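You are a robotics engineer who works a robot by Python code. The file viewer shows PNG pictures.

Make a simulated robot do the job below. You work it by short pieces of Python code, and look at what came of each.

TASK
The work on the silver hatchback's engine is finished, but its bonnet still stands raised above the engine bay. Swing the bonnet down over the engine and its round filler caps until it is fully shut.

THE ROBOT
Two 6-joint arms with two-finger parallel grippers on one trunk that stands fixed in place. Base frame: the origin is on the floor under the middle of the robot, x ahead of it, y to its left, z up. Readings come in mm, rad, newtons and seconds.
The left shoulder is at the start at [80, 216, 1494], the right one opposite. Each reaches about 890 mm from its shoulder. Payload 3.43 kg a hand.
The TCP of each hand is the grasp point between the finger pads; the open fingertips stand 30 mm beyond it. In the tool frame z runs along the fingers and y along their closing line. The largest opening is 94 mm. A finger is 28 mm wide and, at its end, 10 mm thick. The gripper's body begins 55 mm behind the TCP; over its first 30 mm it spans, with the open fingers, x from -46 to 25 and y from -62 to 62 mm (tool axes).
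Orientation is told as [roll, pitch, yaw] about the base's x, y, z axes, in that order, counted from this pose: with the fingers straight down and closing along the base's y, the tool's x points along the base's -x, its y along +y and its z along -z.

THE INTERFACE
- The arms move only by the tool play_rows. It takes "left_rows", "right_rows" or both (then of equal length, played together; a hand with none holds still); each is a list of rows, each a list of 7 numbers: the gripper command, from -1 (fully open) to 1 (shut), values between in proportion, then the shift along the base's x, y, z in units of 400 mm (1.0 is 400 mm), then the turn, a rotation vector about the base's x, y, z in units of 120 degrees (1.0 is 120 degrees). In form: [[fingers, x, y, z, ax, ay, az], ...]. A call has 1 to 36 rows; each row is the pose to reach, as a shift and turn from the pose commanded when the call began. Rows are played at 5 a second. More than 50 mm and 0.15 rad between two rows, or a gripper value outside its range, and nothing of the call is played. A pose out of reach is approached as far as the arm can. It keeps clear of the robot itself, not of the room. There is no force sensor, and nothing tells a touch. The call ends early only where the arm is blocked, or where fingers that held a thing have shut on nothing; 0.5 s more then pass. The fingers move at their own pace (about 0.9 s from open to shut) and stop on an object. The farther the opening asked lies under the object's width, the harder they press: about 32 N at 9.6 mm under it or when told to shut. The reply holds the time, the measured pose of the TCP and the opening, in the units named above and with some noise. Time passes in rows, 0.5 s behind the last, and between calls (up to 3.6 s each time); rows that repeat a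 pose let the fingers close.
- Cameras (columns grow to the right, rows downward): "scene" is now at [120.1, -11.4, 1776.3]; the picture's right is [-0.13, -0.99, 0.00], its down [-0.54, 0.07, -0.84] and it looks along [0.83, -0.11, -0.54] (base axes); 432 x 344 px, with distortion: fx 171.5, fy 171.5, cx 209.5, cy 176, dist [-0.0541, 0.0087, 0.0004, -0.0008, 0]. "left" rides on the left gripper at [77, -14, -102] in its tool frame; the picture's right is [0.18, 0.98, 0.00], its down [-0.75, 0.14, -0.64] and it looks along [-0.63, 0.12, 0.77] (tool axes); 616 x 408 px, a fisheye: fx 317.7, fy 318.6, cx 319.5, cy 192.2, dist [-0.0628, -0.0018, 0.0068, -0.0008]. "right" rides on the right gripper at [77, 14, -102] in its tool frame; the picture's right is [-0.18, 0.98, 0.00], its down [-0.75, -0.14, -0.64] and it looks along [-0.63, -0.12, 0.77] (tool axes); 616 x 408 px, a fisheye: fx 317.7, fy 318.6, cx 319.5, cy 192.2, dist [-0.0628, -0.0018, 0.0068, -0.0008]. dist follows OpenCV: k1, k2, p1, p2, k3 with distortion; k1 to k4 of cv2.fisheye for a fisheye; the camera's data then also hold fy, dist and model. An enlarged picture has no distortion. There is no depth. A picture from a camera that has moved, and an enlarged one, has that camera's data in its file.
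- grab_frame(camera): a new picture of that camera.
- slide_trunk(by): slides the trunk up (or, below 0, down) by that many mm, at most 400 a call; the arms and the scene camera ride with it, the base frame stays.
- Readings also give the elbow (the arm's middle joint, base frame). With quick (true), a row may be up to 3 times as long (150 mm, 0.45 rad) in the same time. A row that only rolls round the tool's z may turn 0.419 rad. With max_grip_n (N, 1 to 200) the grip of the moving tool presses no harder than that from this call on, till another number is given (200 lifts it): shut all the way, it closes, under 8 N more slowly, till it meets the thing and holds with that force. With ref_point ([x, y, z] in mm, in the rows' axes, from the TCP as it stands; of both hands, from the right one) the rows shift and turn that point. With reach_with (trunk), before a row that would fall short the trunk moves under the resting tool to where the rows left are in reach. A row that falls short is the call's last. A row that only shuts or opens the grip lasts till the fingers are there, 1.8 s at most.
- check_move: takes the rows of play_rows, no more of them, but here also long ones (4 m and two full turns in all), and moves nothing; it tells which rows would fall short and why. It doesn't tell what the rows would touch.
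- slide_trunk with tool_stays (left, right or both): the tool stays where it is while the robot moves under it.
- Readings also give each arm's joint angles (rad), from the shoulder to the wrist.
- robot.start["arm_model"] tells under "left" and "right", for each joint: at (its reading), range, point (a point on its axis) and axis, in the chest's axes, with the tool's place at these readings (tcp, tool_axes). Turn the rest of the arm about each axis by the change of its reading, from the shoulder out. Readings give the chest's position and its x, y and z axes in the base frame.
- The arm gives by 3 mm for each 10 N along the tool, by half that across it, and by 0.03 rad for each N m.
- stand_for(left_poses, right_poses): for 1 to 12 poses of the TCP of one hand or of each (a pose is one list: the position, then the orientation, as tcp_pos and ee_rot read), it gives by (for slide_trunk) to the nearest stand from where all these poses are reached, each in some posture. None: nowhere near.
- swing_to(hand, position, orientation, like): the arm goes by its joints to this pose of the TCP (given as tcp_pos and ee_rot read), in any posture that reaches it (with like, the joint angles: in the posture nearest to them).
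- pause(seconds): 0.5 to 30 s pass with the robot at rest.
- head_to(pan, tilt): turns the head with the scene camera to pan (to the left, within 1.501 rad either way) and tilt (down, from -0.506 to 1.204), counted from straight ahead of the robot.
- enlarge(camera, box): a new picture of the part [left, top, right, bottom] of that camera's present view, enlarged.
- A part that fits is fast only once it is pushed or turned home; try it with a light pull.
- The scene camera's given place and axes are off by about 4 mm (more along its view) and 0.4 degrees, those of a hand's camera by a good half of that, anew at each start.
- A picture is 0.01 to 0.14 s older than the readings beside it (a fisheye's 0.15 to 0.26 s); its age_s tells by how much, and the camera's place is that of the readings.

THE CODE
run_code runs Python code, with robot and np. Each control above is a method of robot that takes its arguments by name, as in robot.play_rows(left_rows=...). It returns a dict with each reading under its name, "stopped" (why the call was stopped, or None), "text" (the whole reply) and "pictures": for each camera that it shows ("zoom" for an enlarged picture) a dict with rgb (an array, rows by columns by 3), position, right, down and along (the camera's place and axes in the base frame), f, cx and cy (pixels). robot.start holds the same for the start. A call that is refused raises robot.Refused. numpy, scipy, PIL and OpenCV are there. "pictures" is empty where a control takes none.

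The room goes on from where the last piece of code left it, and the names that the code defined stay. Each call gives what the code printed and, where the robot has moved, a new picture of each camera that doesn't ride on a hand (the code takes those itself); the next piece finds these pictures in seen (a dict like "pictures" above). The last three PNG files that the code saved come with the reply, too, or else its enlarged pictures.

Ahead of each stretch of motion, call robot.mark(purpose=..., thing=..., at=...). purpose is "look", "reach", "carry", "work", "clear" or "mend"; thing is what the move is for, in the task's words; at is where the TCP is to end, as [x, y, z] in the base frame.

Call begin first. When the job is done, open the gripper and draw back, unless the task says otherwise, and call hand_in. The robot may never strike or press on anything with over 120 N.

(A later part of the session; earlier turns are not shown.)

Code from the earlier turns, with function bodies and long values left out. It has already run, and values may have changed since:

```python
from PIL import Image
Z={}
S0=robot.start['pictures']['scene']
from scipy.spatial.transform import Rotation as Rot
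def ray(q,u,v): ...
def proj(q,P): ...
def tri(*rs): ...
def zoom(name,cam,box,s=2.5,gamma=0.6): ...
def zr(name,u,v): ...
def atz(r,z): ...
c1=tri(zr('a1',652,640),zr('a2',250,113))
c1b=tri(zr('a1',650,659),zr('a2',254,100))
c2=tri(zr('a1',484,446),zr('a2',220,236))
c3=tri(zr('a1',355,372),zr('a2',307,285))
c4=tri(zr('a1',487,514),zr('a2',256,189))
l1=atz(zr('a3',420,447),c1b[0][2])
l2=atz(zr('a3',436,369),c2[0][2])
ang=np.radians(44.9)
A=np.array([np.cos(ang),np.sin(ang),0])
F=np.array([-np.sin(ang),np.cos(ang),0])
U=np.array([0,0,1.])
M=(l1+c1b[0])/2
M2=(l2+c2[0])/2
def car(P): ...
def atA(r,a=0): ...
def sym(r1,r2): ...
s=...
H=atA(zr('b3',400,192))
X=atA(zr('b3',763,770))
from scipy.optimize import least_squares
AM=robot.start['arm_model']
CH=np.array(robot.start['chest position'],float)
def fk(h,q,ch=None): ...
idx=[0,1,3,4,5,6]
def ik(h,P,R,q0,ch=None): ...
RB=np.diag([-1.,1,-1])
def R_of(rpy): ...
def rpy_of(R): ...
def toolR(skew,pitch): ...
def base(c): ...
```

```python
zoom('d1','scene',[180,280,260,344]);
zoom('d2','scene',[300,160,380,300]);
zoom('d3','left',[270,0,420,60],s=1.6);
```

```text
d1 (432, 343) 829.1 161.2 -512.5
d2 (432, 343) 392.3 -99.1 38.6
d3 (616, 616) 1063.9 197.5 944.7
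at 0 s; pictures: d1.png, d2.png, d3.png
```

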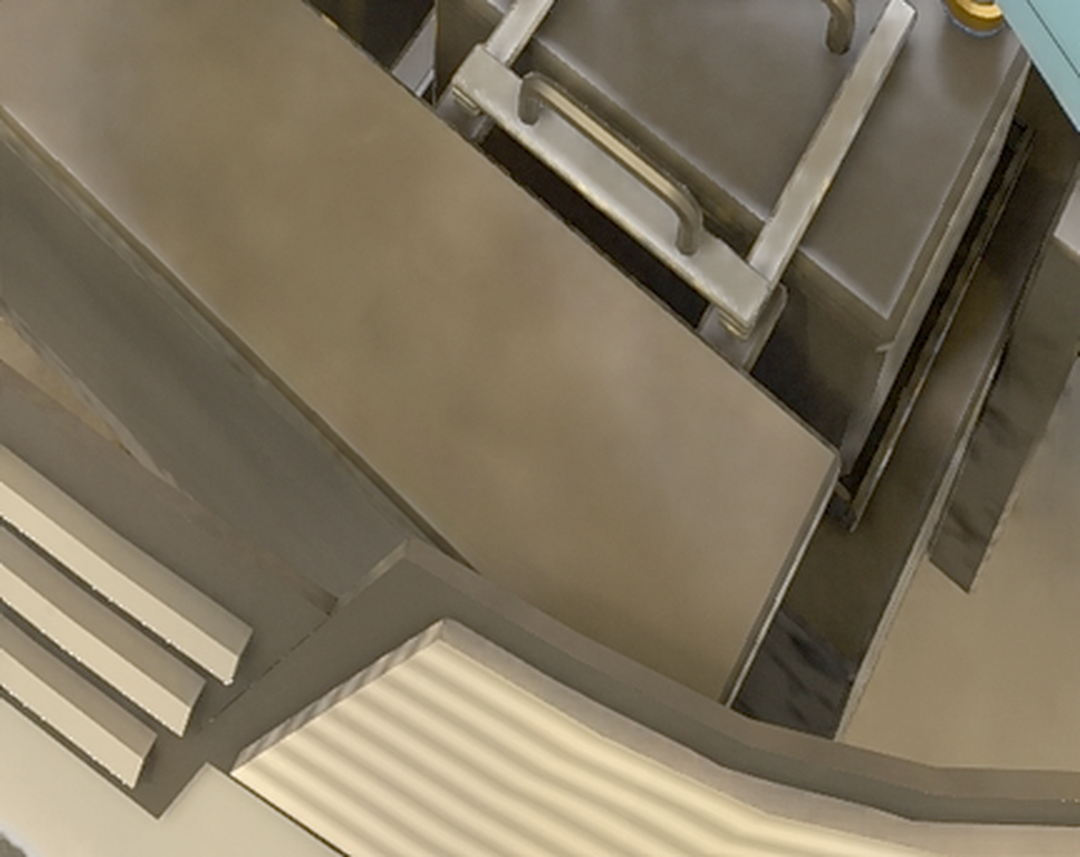

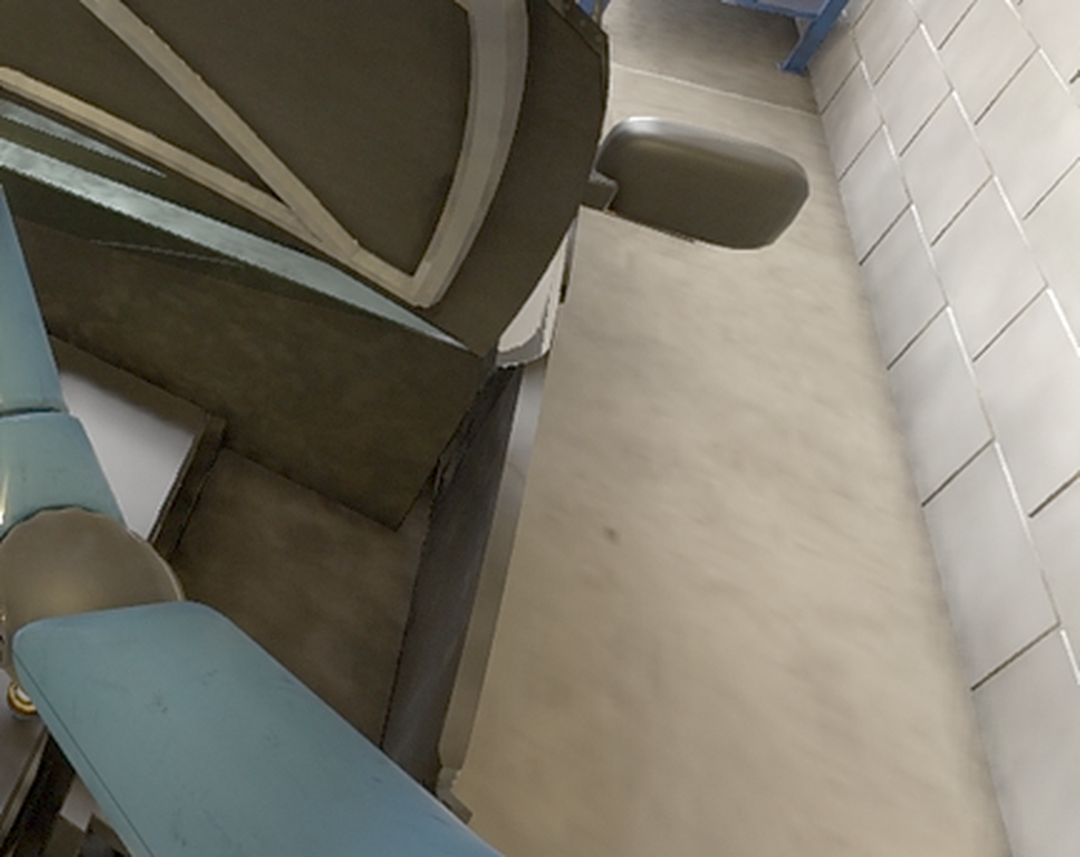

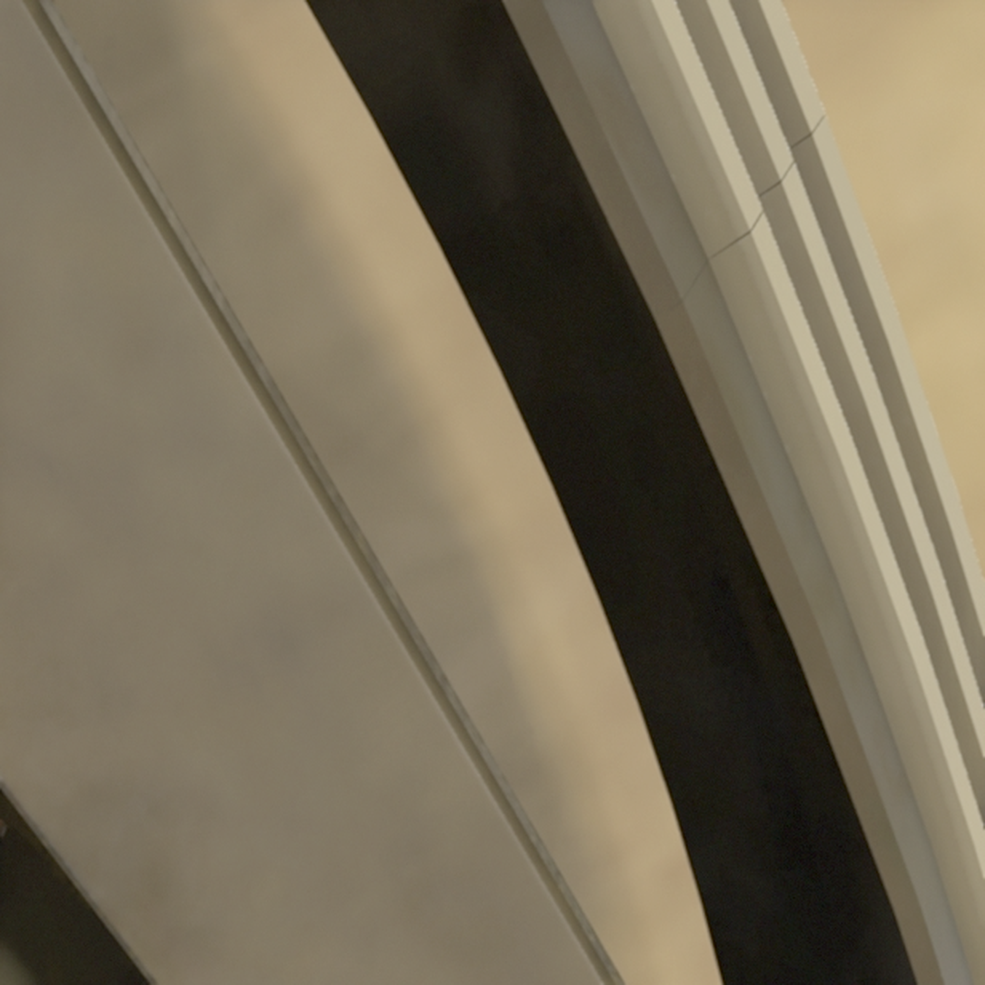

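```python
def pol(c,h=(0,0)): return round(float(np.hypot(c[1]-h[0],c[2]-h[1])),1),round(float(np.degrees(np.arctan2(c[2]-h[1],c[1]-h[0]))),2)
for n,r1,r2 in [('wing end',zr('d2',440,762),zr('c3',490,218)),('lamp',zr('d1',405,556),zr('c3',300,610)),('grille',zr('d1',234,682),zr('c2',465,867)),('grille3',zr('d1',136,787),zr('c2',477,805))]:
    s=sym(r1,r2);print(n,car(s[0]),s[1],pol(car(s[0])))
# bonnet's inner edge by symmetry
left=[('b3',450,317),('b3',330,317),('b3',250,320),('b3',170,328),('b3',90,345),('b3',20,370),('b2',378,2),('b2',336,90),('b2',316,205),('b2',320,325),('b2',354,455),('b2',390,545),('b2',410,595),('b2',530,672),('b2',650,760),('b2',775,855),('a3',130,90),('a3',280,255),('a3',395,405),('a3',420,447)]
right=[('b3',560,318),('b3',680,324),('b3',800,338),('b3',920,360),('b3',1070,397),('b1',20,0),('b1',250,185),('b1',490,385),('b1',660,552),('b1',800,700),('b1',938,838),('a1',940,50),('a1',915,175),('a1',878,292),('a1',790,450),('a1',690,592)]
LD=np.array([zr(*p)[1] for p in left]); o=S0['position']
LDs=np.concatenate([np.linspace(LD[i],LD[i+1],60) for i in range(len(LD)-1)]); LDs/=np.linalg.norm(LDs,axis=1)[:,None]
OUT=[]
for p in right:
    r=zr(*p); res=[sym(r,(o,d)) for d in LDs]
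    k=np.argmin([x[1][0] for x in res]); c=car(res[k][0]); OUT.append(c); print(p,c,round(res[k][1][0],2),pol(c))
OUT=np.array(OUT)
```

```text
wing end [-780.886  402.589  -80.851] [1.6885039575150205, 1.6885039575147625] (410.6, -11.36)
lamp [-414.788  833.261 -122.856] [1.0824921497273825, 1.082492149727509] (842.3, -8.39)
grille [-369.479  883.045 -219.852] [5.458498986812716, 5.458498986812767] (910.0, -13.98)
grille3 [-355.668  913.335 -251.906] [3.0410738049417865, 3.041073804941781] (947.4, -15.42)
('b3', 560, 318) [-63.818 578.348 803.868] 0.0 (990.3, 54.27)
('b3', 680, 324) [-100.534  573.337  802.535] 0.0 (986.3, 54.46)
('b3', 800, 338) [-137.165  570.647  799.677] 0.01 (982.4, 54.49)
('b3', 920, 360) [-172.314  568.805  795.457] 0.01 (977.9, 54.43)
('b3', 1070, 397) [-212.005  564.495  788.656] 0.03 (969.9, 54.41)
('b1', 20, 0) [-511.346  500.784  657.31 ] 0.12 (826.3, 52.7)
('b1', 250, 185) [-543.164  485.21   634.339] 0.04 (798.6, 52.59)
('b1', 490, 385) [-577.627  468.222  608.833] 0.06 (768.1, 52.44)
('b1', 660, 552) [-604.101  452.834  585.836] 0.07 (740.4, 52.3)
('b1', 800, 700) [-627.315  438.751  564.143] 0.02 (714.7, 52.13)
('b1', 938, 838) [-650.547  424.897  543.523] 0.05 (689.9, 51.98)
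('a1', 940, 50) [-673.887  349.921  479.442] 0.04 (593.6, 53.88)
('a1', 915, 175) [-694.626  270.588  403.697] 0.1 (486.0, 56.17)
('a1', 878, 292) [-712.143  202.682  326.095] 0.16 (384.0, 58.14)
('a1', 790, 450) [-728.27   113.878  201.779] 0.05 (231.7, 60.56)
('a1', 690, 592) [-737.352   32.535   66.027] 0.05 (73.6, 63.77)
at 0 s; pictures: none, as the robot has not moved
```

```python
def ease(n,ramp=0.25):
    t=np.linspace(0,1,2001); v=np.minimum(1,np.minimum(t,1-t)/ramp); v=np.sin(v*np.pi/2)
    s=np.cumsum(v); s=(s-s[0])/(s[-1]-s[0])
    return np.interp(np.arange(1,n+1)/n,t,s)
def rows_of(P0,R0_,poses,g):
    g=np.broadcast_to(g,(len(poses),))
    return [[float(gi)]+[float(x) for x in (P-P0)/400]+[float(x) for x in Rot.from_matrix(R@R0_.T).as_rotvec()/np.radians(120)] for (P,R),gi in zip(poses,g)]
def slerp(Ra,Rb,s): return Rot.from_rotvec(s*Rot.from_matrix(Rb@Ra.T).as_rotvec()).as_matrix()@Ra
PL=np.array(robot.start['left_tcp_pos']);RL=R_of(robot.start['left_ee_rot'])
PR=np.array(robot.start['right_tcp_pos']);RR=R_of(robot.start['right_ee_rot'])
Rg=toolR(15,0); Ppre=H-110*Rg[:,2]
N=22; ss=ease(N)
lp=[(PL+(Ppre-PL)*s+F*25*np.sin(np.pi*s),slerp(RL,Rg,s)) for s in ss]
shR=np.array([80,-216.,0])
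rp=[]
for s in ss:
    k=1-(1-s)**2; yaw=np.radians(-72)*s; rad=602-100*k
    P=shR+[rad*np.cos(yaw),rad*np.sin(yaw),1162-50*k]+(PR-[682,-216,1162])
    tilt=Rot.from_rotvec(np.radians(10)*k*np.array([np.sin(yaw),-np.cos(yaw),0])).as_matrix()
    rp.append((P,tilt@RR))
edge=np.vstack([[[0,570,805]],OUT[2:5],[[-370,538,735]],OUT[5:],[[-742,0,0]]])
edge=np.concatenate([np.linspace(edge[i],edge[i+1],12) for i in range(len(edge)-1)])
edge=np.vstack([edge,edge*[-1,1,1]])
def armpts(h,q,ch=None):
    p,r,pts=fk(h,q,ch)
    return np.vstack([np.linspace(pts[1],pts[3],12),np.linspace(pts[3],pts[5],12),np.linspace(pts[5],p+30*r[:,2],8)])
def clear(h,q,E):
    c=np.array([car(x) for x in armpts(h,q)])
    return np.linalg.norm(c[:,None]-E[None],axis=2).min()
ql=np.array(robot.start['left_joint angles']);qr=np.array(robot.start['right_joint angles'])
for (a,b),(c,d) in zip(lp,rp):
    ql,e1=ik('left',a,b,ql);qr,e2=ik('right',c,d,qr)
    print(ql[idx],round(e1,1),int(clear('left',ql,edge)),'|',qr[idx],round(e2,1),int(clear('right',qr,edge)),car(c).round())
def rotE(E,deg,h=(0,0)):
    t=np.radians(deg);E=np.atleast_2d(E).astype(float).copy();f=E[:,1]-h[0];u=E[:,2]-h[1]
    E[:,1]=h[0]+f*np.cos(t)+u*np.sin(t);E[:,2]=h[1]-f*np.sin(t)+u*np.cos(t);return E
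print([int(clear('right',qr,rotE(edge,d))) for d in range(0,70,5)])
gl=-1+(0.4+1)*ss
LR=rows_of(PL,RL,lp,gl);RRows=rows_of(PR,RR,rp,-1)
print(Ppre,rp[-1][0])
print(robot.check_move(left_rows=LR,right_rows=RRows)['text'])
```

```text
[-0.002  0.85   1.148 -0.008 -1.987 -0.015] 0.0 461 | [ 0.006  0.83   1.139 -0.001 -1.967 -0.006] 0.0 320 [-324.  493.  184.]
[-0.01   0.843  1.209 -0.031 -2.004 -0.053] 0.0 449 | [ 0.035  0.808  1.175 -0.001 -1.973 -0.035] 0.0 314 [-339.  484.  182.]
[-0.023  0.84   1.281 -0.065 -2.007 -0.116] 4.5 433 | [ 0.081  0.774  1.228 -0.001 -1.98  -0.08 ] 0.0 303 [-364.  471.  178.]
[-0.038  0.839  1.37  -0.105 -2.007 -0.198] 9.0 414 | [ 0.139  0.735  1.289 -0.001 -1.987 -0.139] 0.0 287 [-396.  457.  174.]
[-0.054  0.841  1.465 -0.146 -2.007 -0.296] 11.3 395 | [ 0.206  0.694  1.351 -0.001 -1.991 -0.206] 0.0 267 [-433.  442.  169.]
[-0.069  0.852  1.555 -0.179 -2.007 -0.399] 10.8 378 | [ 0.276  0.654  1.408 -0.001 -1.994 -0.276] 0.0 238 [-471.  429.  165.]
[-0.081  0.872  1.631 -0.202 -2.007 -0.503] 7.8 363 | [ 0.346  0.619  1.459 -0.001 -1.994 -0.345] 0.0 210 [-510.  419.  161.]
[-0.09   0.901  1.695 -0.211 -2.007 -0.604] 2.7 351 | [ 0.416  0.586  1.504 -0.002 -1.993 -0.415] 0.0 185 [-548.  411.  157.]
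[-0.095  0.934  1.742 -0.208 -1.991 -0.701] 0.0 342 | [ 0.486  0.556  1.544 -0.002 -1.99  -0.485] 0.0 165 [-586.  405.  153.]
[-0.098  0.969  1.774 -0.191 -1.957 -0.793] 0.0 337 | [ 0.556  0.529  1.579 -0.002 -1.987 -0.555] 0.0 151 [-624.  402.  150.]
[-0.097  1.008  1.793 -0.16  -1.918 -0.88 ] 0.0 329 | [ 0.625  0.505  1.609 -0.002 -1.983 -0.625] 0.0 147 [-661.  400.  147.]
[-0.093  1.05   1.799 -0.117 -1.872 -0.963] 0.0 311 | [ 0.695  0.483  1.636 -0.002 -1.98  -0.695] 0.0 151 [-698.  401.  145.]
[-0.086  1.095  1.792 -0.063 -1.819 -1.044] 0.0 283 | [ 0.765  0.464  1.66  -0.001 -1.976 -0.765] 0.0 164 [-735.  404.  142.]
[-0.075  1.144  1.771  0.002 -1.76  -1.123] 0.0 247 | [ 0.836  0.448  1.679 -0.001 -1.972 -0.835] 0.0 183 [-771.  408.  140.]
[-0.062  1.196  1.735  0.075 -1.695 -1.204] 0.0 211 | [ 0.906  0.434  1.696 -0.001 -1.968 -0.905] 0.0 206 [-806.  415.  139.]
[-0.048  1.252  1.683  0.157 -1.623 -1.289] 0.0 175 | [ 0.976  0.423  1.709 -0.001 -1.965 -0.975] 0.0 232 [-841.  423.  137.]
[-0.032  1.312  1.613  0.245 -1.545 -1.38 ] 0.0 142 | [ 1.046  0.414  1.719 -0.001 -1.963 -1.045] 0.0 260 [-874.  433.  136.]
[-0.017  1.376  1.528  0.337 -1.466 -1.479] 0.0 114 | [ 1.113  0.408  1.726 -0.001 -1.961 -1.112] 0.0 288 [-906.  444.  135.]
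[-0.004  1.438  1.437  0.424 -1.394 -1.577] 0.0 94 | [ 1.171  0.405  1.73  -0.001 -1.96  -1.171] 0.0 313 [-933.  455.  135.]
[ 0.006  1.491  1.353  0.497 -1.337 -1.663] 0.0 85 | [ 1.217  0.403  1.732 -0.001 -1.96  -1.216] 0.0 332 [-954.  465.  135.]
[ 0.011  1.527  1.293  0.546 -1.301 -1.723] 0.0 83 | [ 1.246  0.403  1.732 -0.001 -1.96  -1.245] 0.0 345 [-967.  471.  135.]
[ 0.013  1.54   1.271  0.563 -1.288 -1.745] 0.0 83 | [ 1.256  0.403  1.732 -0.001 -1.96  -1.255] 0.0 349 [-972.  473.  135.]
[349, 321, 299, 279, 259, 236, 215, 202, 202, 222, 257, 286, 298, 314]
[ 758.687  118.493 1808.415] [ 234.827 -692.03  1111.9  ]
left hand would fall short: row 3, 4, 5, 6, 7, 8, 9 (row 3: joint 5 at its end (1 is at the shoulder); short by 13.0 mm and 0.035 rad; another posture of the arm reaches the last pose; with reach_with the robot looks for a place from which the rows are in reach)
at 0 s; pictures: scene
```

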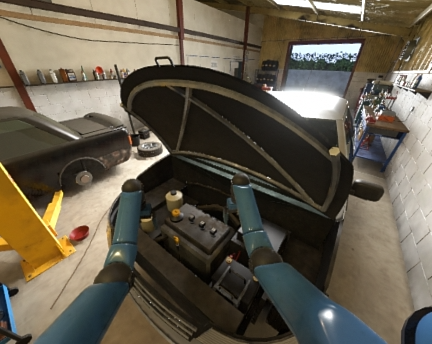

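```python
q0l,_=ik('left',PL,RL,robot.start['left_joint angles']); q1l,_=ik('left',Ppre,Rg,ql)
lp=[fk('left',q0l+(q1l-q0l)*s)[:2] for s in ss]
rp=[]
for s in ss:
    k=1-(1-s)**2; yaw=np.radians(-72)*s; rad=602-95*k
    P=shR+[rad*np.cos(yaw),rad*np.sin(yaw),1162-50*k]+(PR-[682,-216,1162])
    tilt=Rot.from_rotvec(np.radians(14)*k*np.array([np.sin(yaw),-np.cos(yaw),0])).as_matrix()
    rp.append((P,tilt@RR))
ql=q0l;qr=np.array(robot.start['right_joint angles'])
for (a,b),(c,d) in zip(lp,rp):
    ql,e1=ik('left',a,b,ql);qr,e2=ik('right',c,d,qr)
    print(car(a).round(),round(e1,1),int(clear('left',ql,edge)),'|',qr[5].round(3),round(e2,1),int(clear('right',qr,edge)))
LR=rows_of(PL,RL,lp,gl);RRows=rows_of(PR,RR,rp,-1)
print(np.linalg.norm(np.diff(np.array(LR)[:,1:4],axis=0),axis=1).max()*400,max(Rot.from_matrix(lp[i+1][1]@lp[i][1].T).magnitude() for i in range(N-1)))
print(robot.check_move(left_rows=LR,right_rows=RRows)['text'])
```

```text
[-12. 797. 197.] 0.0 462 | -1.966 0.0 320
[ -7. 789. 208.] 0.0 452 | -1.97 0.0 314
[ -1. 777. 226.] 0.0 437 | -1.974 0.0 303
[  7. 762. 250.] 0.0 419 | -1.977 0.0 287
[ 15. 747. 278.] 0.0 398 | -1.976 0.0 267
[ 23. 731. 309.] 0.0 378 | -1.973 0.0 238
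[ 29. 717. 342.] 0.0 358 | -1.968 0.0 210
[ 33. 704. 376.] 0.0 340 | -1.962 0.0 186
[ 37. 692. 411.] 0.0 324 | -1.955 0.0 168
[ 39. 682. 447.] 0.0 309 | -1.947 0.0 156
[ 39. 673. 484.] 0.0 295 | -1.939 0.0 152
[ 38. 666. 522.] 0.0 276 | -1.931 0.0 158
[ 35. 661. 561.] 0.0 250 | -1.923 0.0 171
[ 31. 658. 599.] 0.0 220 | -1.916 0.0 190
[ 25. 656. 639.] 0.0 186 | -1.91 0.0 212
[ 17. 657. 678.] 0.0 148 | -1.905 0.0 238
[  8. 659. 717.] 0.0 113 | -1.901 0.0 265
[ -2. 663. 754.] 0.0 85 | -1.898 0.0 292
[-12. 668. 786.] 0.0 72 | -1.896 0.0 316
[-21. 673. 811.] 0.0 74 | -1.895 0.0 335
[-26. 676. 826.] 0.0 80 | -1.895 0.0 347
[-28. 677. 831.] 0.0 83 | -1.895 0.0 351
40.110448337486325 0.14192451693199712
every row is in reach
at 0 s; pictures: scene
```

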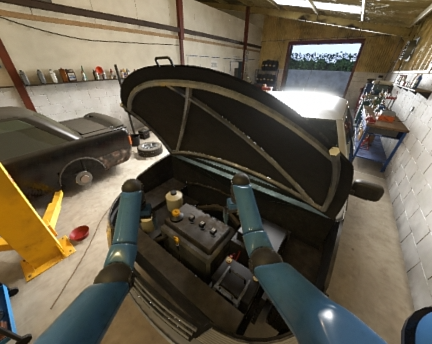

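```python
robot.mark(purpose='reach',thing="the bonnet's handle",at=[float(x) for x in Ppre])
r=robot.play_rows(left_rows=LR,right_rows=RRows);print(r['text'])
last=r; Pc,Rc=lp[-1]
def grab(c,name=None,s=2,gamma=0.7):
    q=robot.grab_frame(camera=c)['pictures'][c]; name=name or c; q['s']=s; Z[name]=q
    im=(255*(q['rgb']/255.)**gamma).astype(np.uint8);h,w=im.shape[:2]
    Image.fromarray(im).resize((int(w*s),int(h*s)),Image.LANCZOS).save(name+'.png'); return q
q=grab('left','L1');print(proj(q,H));grab('right','R1');
zoom('e1','scene',[110,35,200,105]);
```

```text
time_s: 4.9
left_tcp_pos: [758.9, 118.8, 1808.1]
left_ee_rot: [1.569, -0.005, -2.093]
left_width: 30.1
left_joint angles: [0.009, 1.541, 0.0, 1.272, 0.555, -1.29, -1.735]
left_elbow: [440.5, 220.7, 1521.3]
right_tcp_pos: [237.1, -697.0, 1113.0]
right_ee_rot: [-0.229, -0.079, 0.009]
right_width: 94.1
right_joint angles: [1.257, 0.384, 0.0, 1.759, 0.005, -1.899, -1.255]
right_elbow: [129.7, -377.3, 1174.5]
left joints allow a turn about the tool's z of: [1.222, -4.712]
right joints allow a turn about the tool's z of: [4.189, -1.745]
trunk travel left (down, up): [-825.0, 15.0]
chest position: [0.2, -1.1, 1493.9]
chest axes: [[1.0, 0.0, -0.0002], [0.0, 1.0, 0.0], [0.0002, 0.0, 1.0]]
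head pan, tilt: [-0.127, 0.572]
[[318.328  83.849]]
e1 (432, 343) 766.6 471.0 663.4
at 5 s; pictures: scene, L1.png, R1.png, e1.png
```

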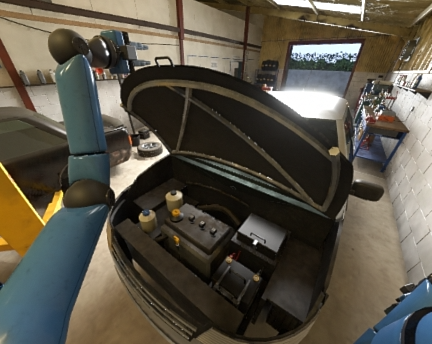

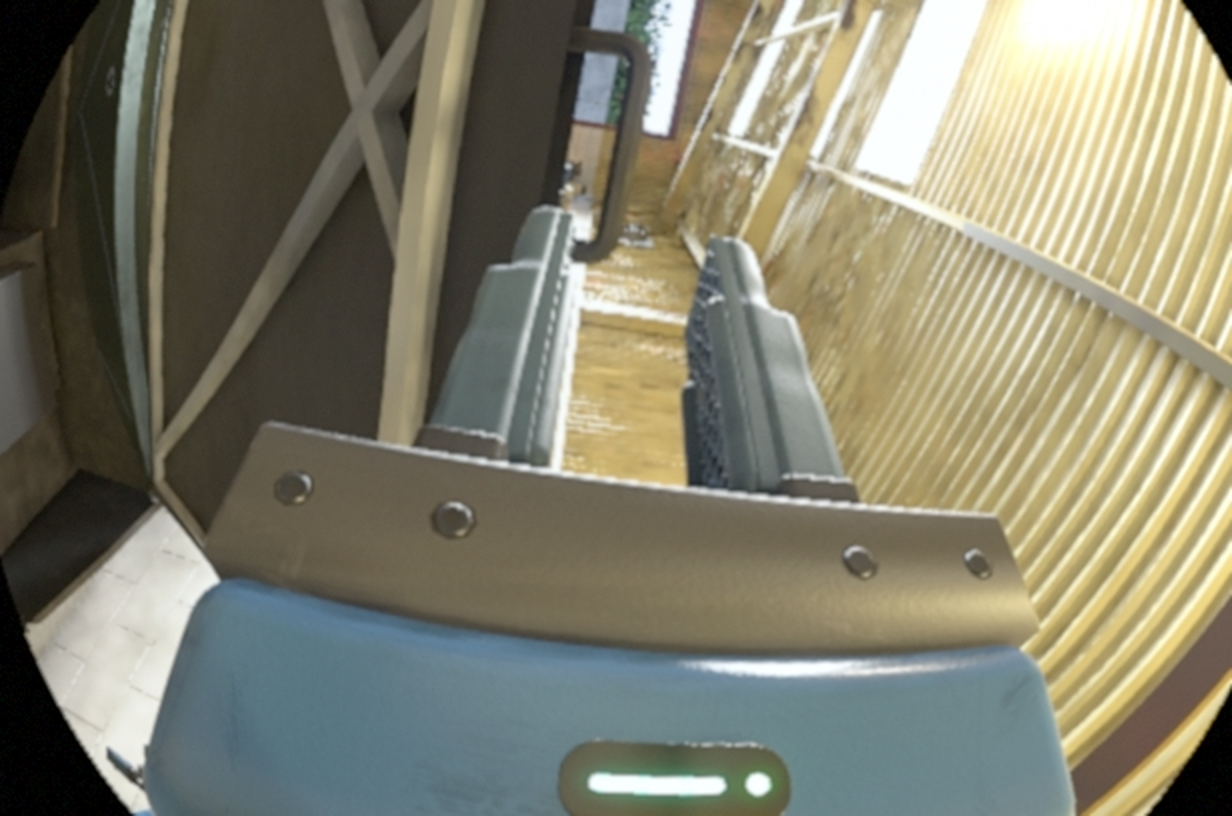

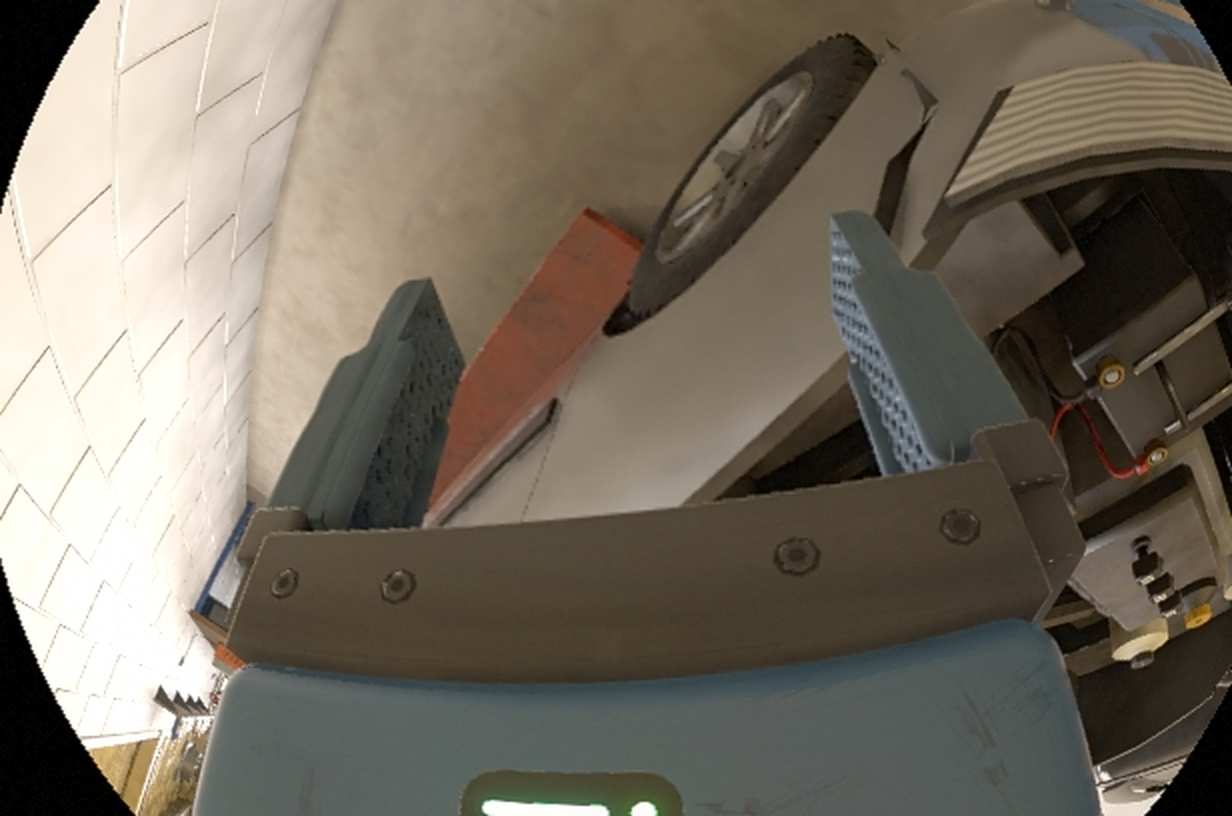

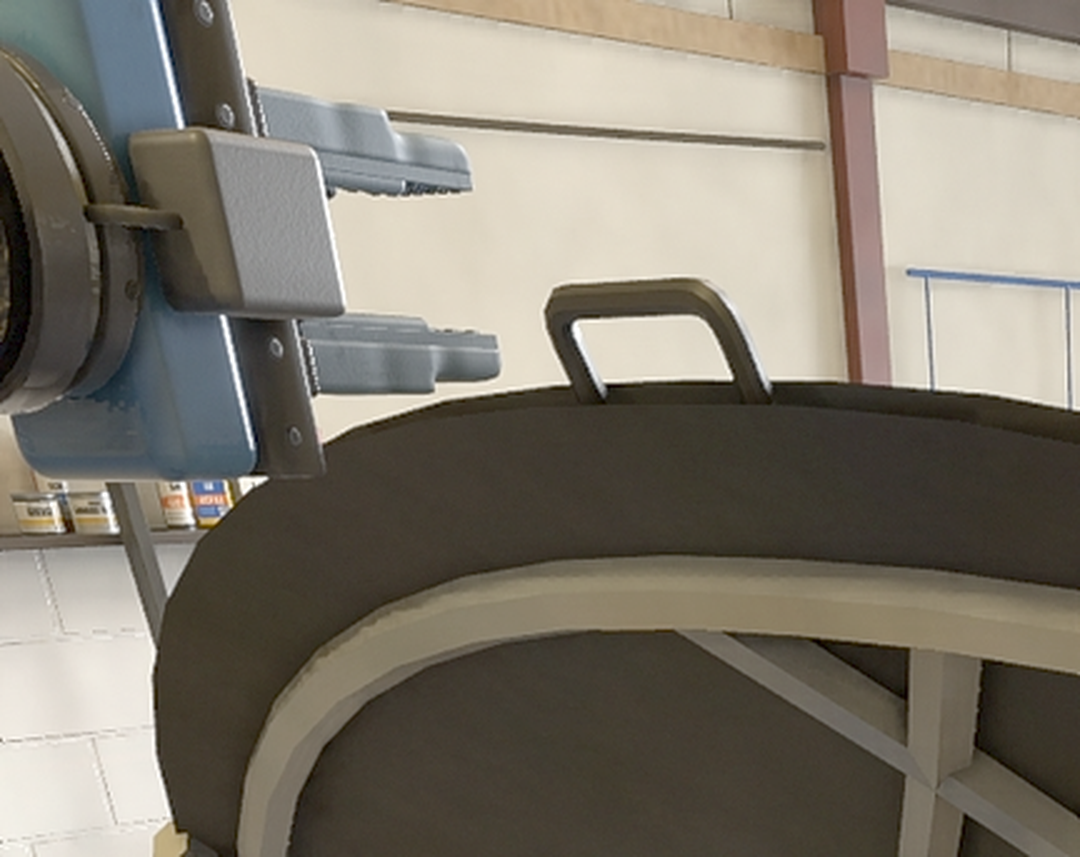

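```python
zoom('f1','left',[240,5,370,140],s=1.8);
zoom('f2','scene',[150,52,180,72],s=2.5);
zoom('f3','scene',[105,150,345,340],s=3);
```

```text
f1 (616, 616) 1134.8 372.2 803.9
f2 (432, 343) 2359.0 845.2 1784.9
f3 (432, 343) 288.7 186.4 46.0
at 5 s; pictures: f1.png, f2.png, f3.png
```

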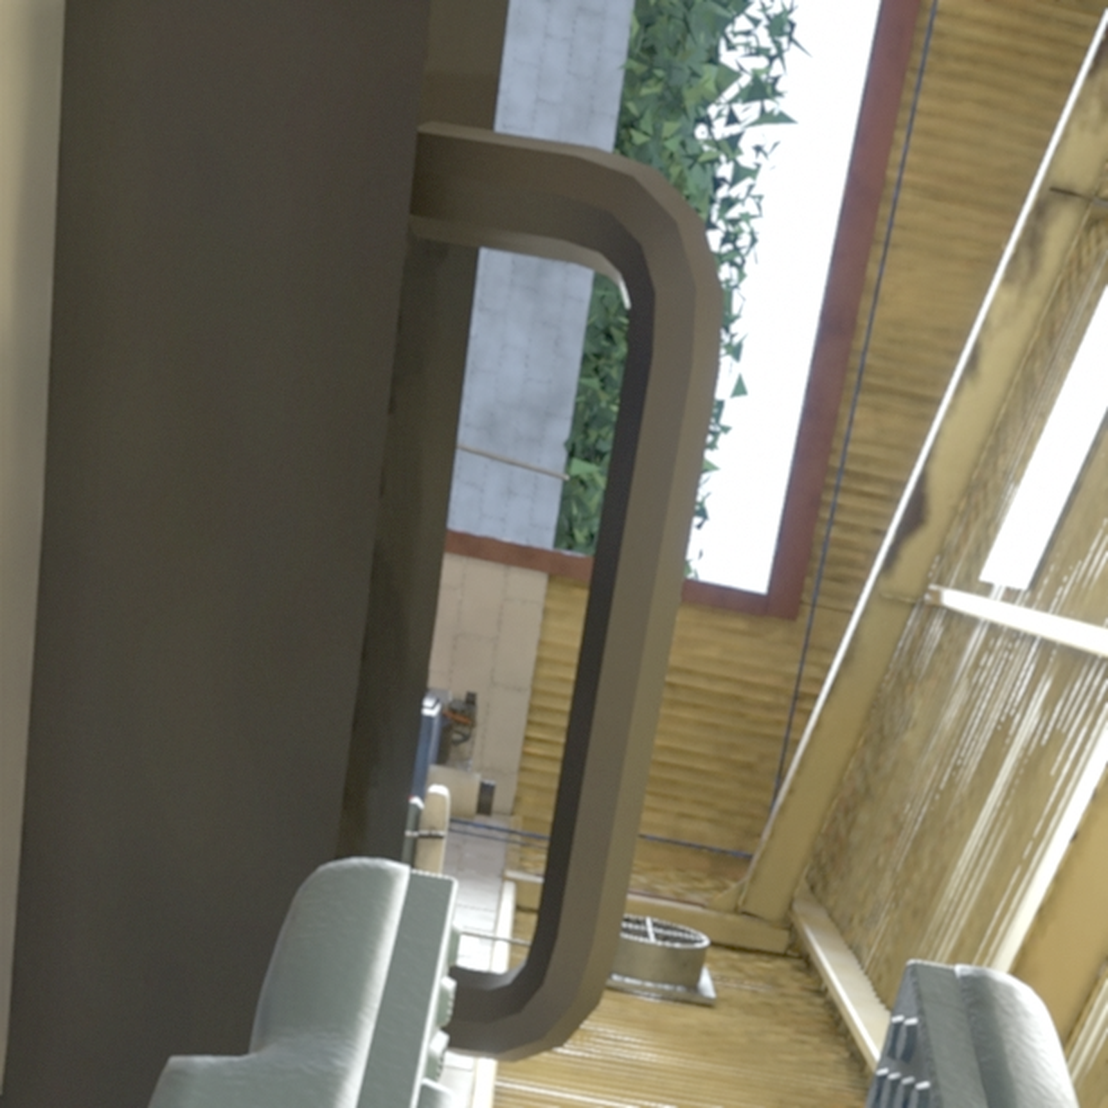

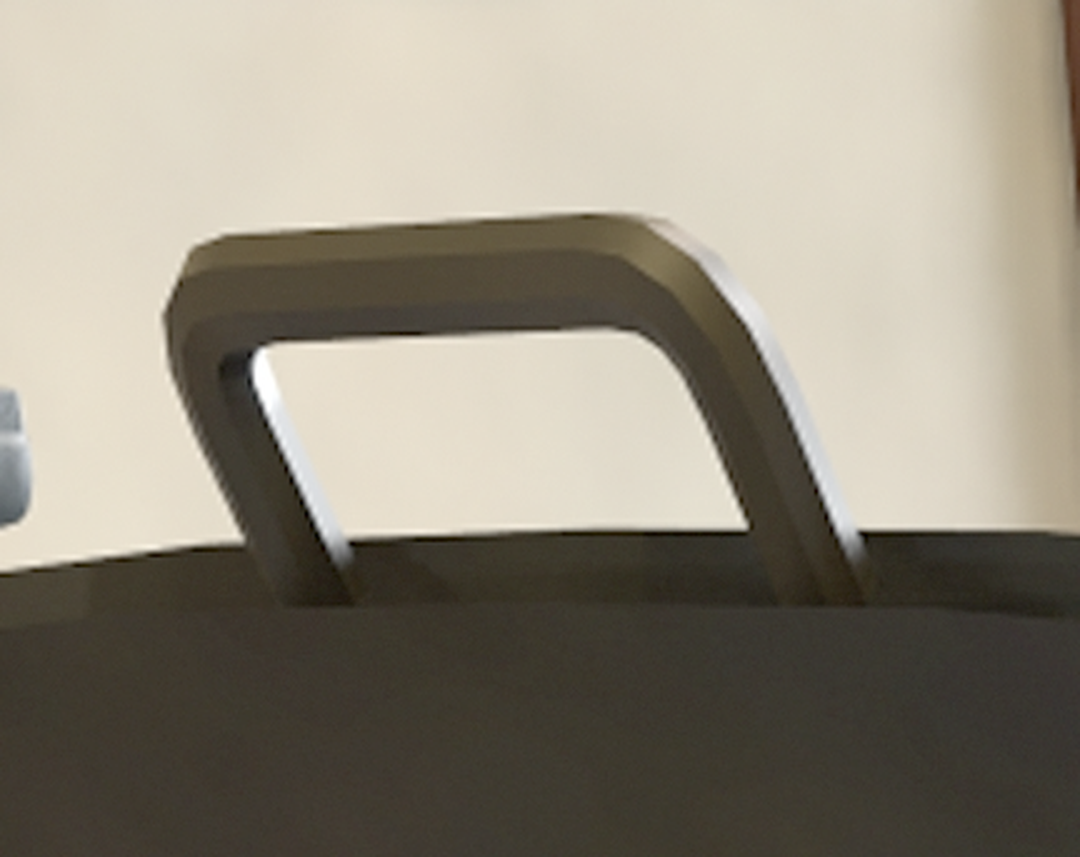

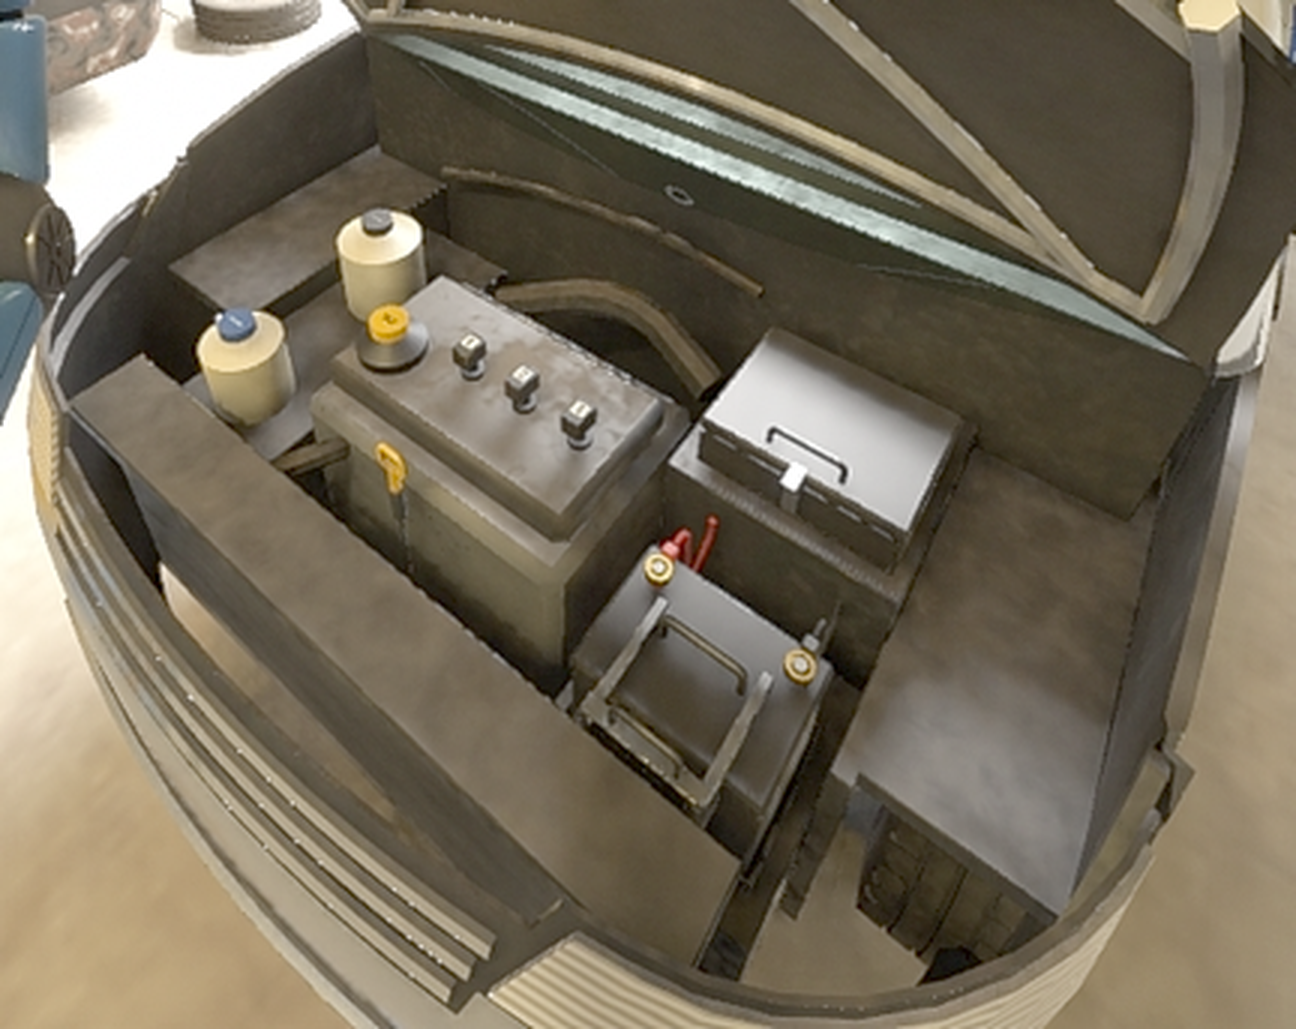

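```python
for n,a,b in [('barR',zr('f1',672,285),zr('f2',605,270)),('barL',zr('f1',570,965),zr('f2',250,288)),('cornerR',zr('f1',645,225),zr('f2',690,290)),('cornerL',zr('f1',545,1005),zr('f2',215,305)),('footR',zr('f1',415,180),zr('f2',828,600)),('cross',zr('L1',358,112),zr('e1',938,783)),('ring',zr('L1',110,80),zr('f3',679,195)),('lcorner',zr('L1',152,497),zr('a3',420,447))]:
    s=tri(a,b);print(n,s[0],car(s[0]),np.round(s[1],1))
def atF(r,f):
    o,d=r; return o+d*((M-o)@F+f)/(d@F)
print(car(Z['f1']['position']))
for f in [555,560,565,570]:
    print(f,[car(atF(zr('f1',*p),f)).round(1) for p in [(680,610),(588,600),(373,570),(440,575),(415,180),(460,1010)]])
# fingertips seen by the scene camera (check of its calibration)
Pm=np.array(last['left_tcp_pos']);Rm=R_of(last['left_ee_rot'])
for y in [15,-15]:
    for x in [-7,7]: print(x,y,(proj(Z['e1'],Pm+Rm@[x,y,30])[0]+.5)*2.5-.5,(proj(Z['f1'],Pm+Rm@[x,y,30])[0]+.5)*1.8-.5)
zoom('g1','scene',[112,38,146,72]);
zoom('g2','left',[50,200,125,290],s=1.6);
zoom('g3','right',[400,0,600,160],s=1.8);
```

```text
barR [ 927.457   52.155 1808.229] [ 44.251 511.347 831.108] [4. 4.]
barL [ 813.825   76.065 1803.599] [-19.363 608.493 826.478] [2. 2.]
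cornerR [ 945.528   44.551 1805.737] [ 51.683 493.204 828.616] [5.5 5.5]
cornerL [ 807.538   78.679 1801.878] [-21.971 614.782 824.757] [2.1 2.1]
footR [ 956.974   33.944 1775.863] [ 52.304 477.612 798.742] [6.3 6.3]
cross [ 942.752  -20.578 1655.088] [  3.744 449.031 677.967] [2.9 2.9]
ring [1411.171 -405.257  791.197] [  64.01  -154.096 -185.924] [0.4 0.4]
lcorner [ 687.939   18.134 1562.228] [-149.425  656.317  585.107] [62.6 62.6]
[ 19.207 796.835 817.079]
555 [array([ 10.1, 555. , 832.2]), array([  9.3, 555. , 822.1]), array([  8. , 555. , 798.7]), array([  8.8, 555. , 805.9]), array([ 44.7, 555. , 798.4]), array([-37.7, 555. , 814.6])]
560 [array([ 10.3, 560. , 831.9]), array([  9.5, 560. , 822. ]), array([  8.2, 560. , 799.1]), array([  9. , 560. , 806.1]), array([ 44.2, 560. , 798.8]), array([-36.5, 560. , 814.7])]
565 [array([ 10.5, 565. , 831.5]), array([  9.7, 565. , 821.9]), array([  8.5, 565. , 799.5]), array([  9.3, 565. , 806.3]), array([ 43.7, 565. , 799.2]), array([-35.4, 565. , 814.7])]
570 [array([ 10.7, 570. , 831.2]), array([  9.9, 570. , 821.8]), array([  8.7, 570. , 799.8]), array([  9.5, 570. , 806.6]), array([ 43.2, 570. , 799.6]), array([-34.2, 570. , 814.8])]
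-7 15 [461.905 215.952] [ 830.796 1214.165]
7 15 [420.506 218.084] [ 875.67  1056.119]
-7 -15 [484.155 351.172] [ 444.833 1153.133]
7 -15 [443.816 352.086] [467.401 987.468]
g1 (432, 343) 1544.0 969.7 1305.3
g2 (616, 616) 1027.4 1361.2 46.7
g3 (616, 616) 301.9 -31.6 647.3
at 5 s; pictures: g1.png, g2.png, g3.png
```

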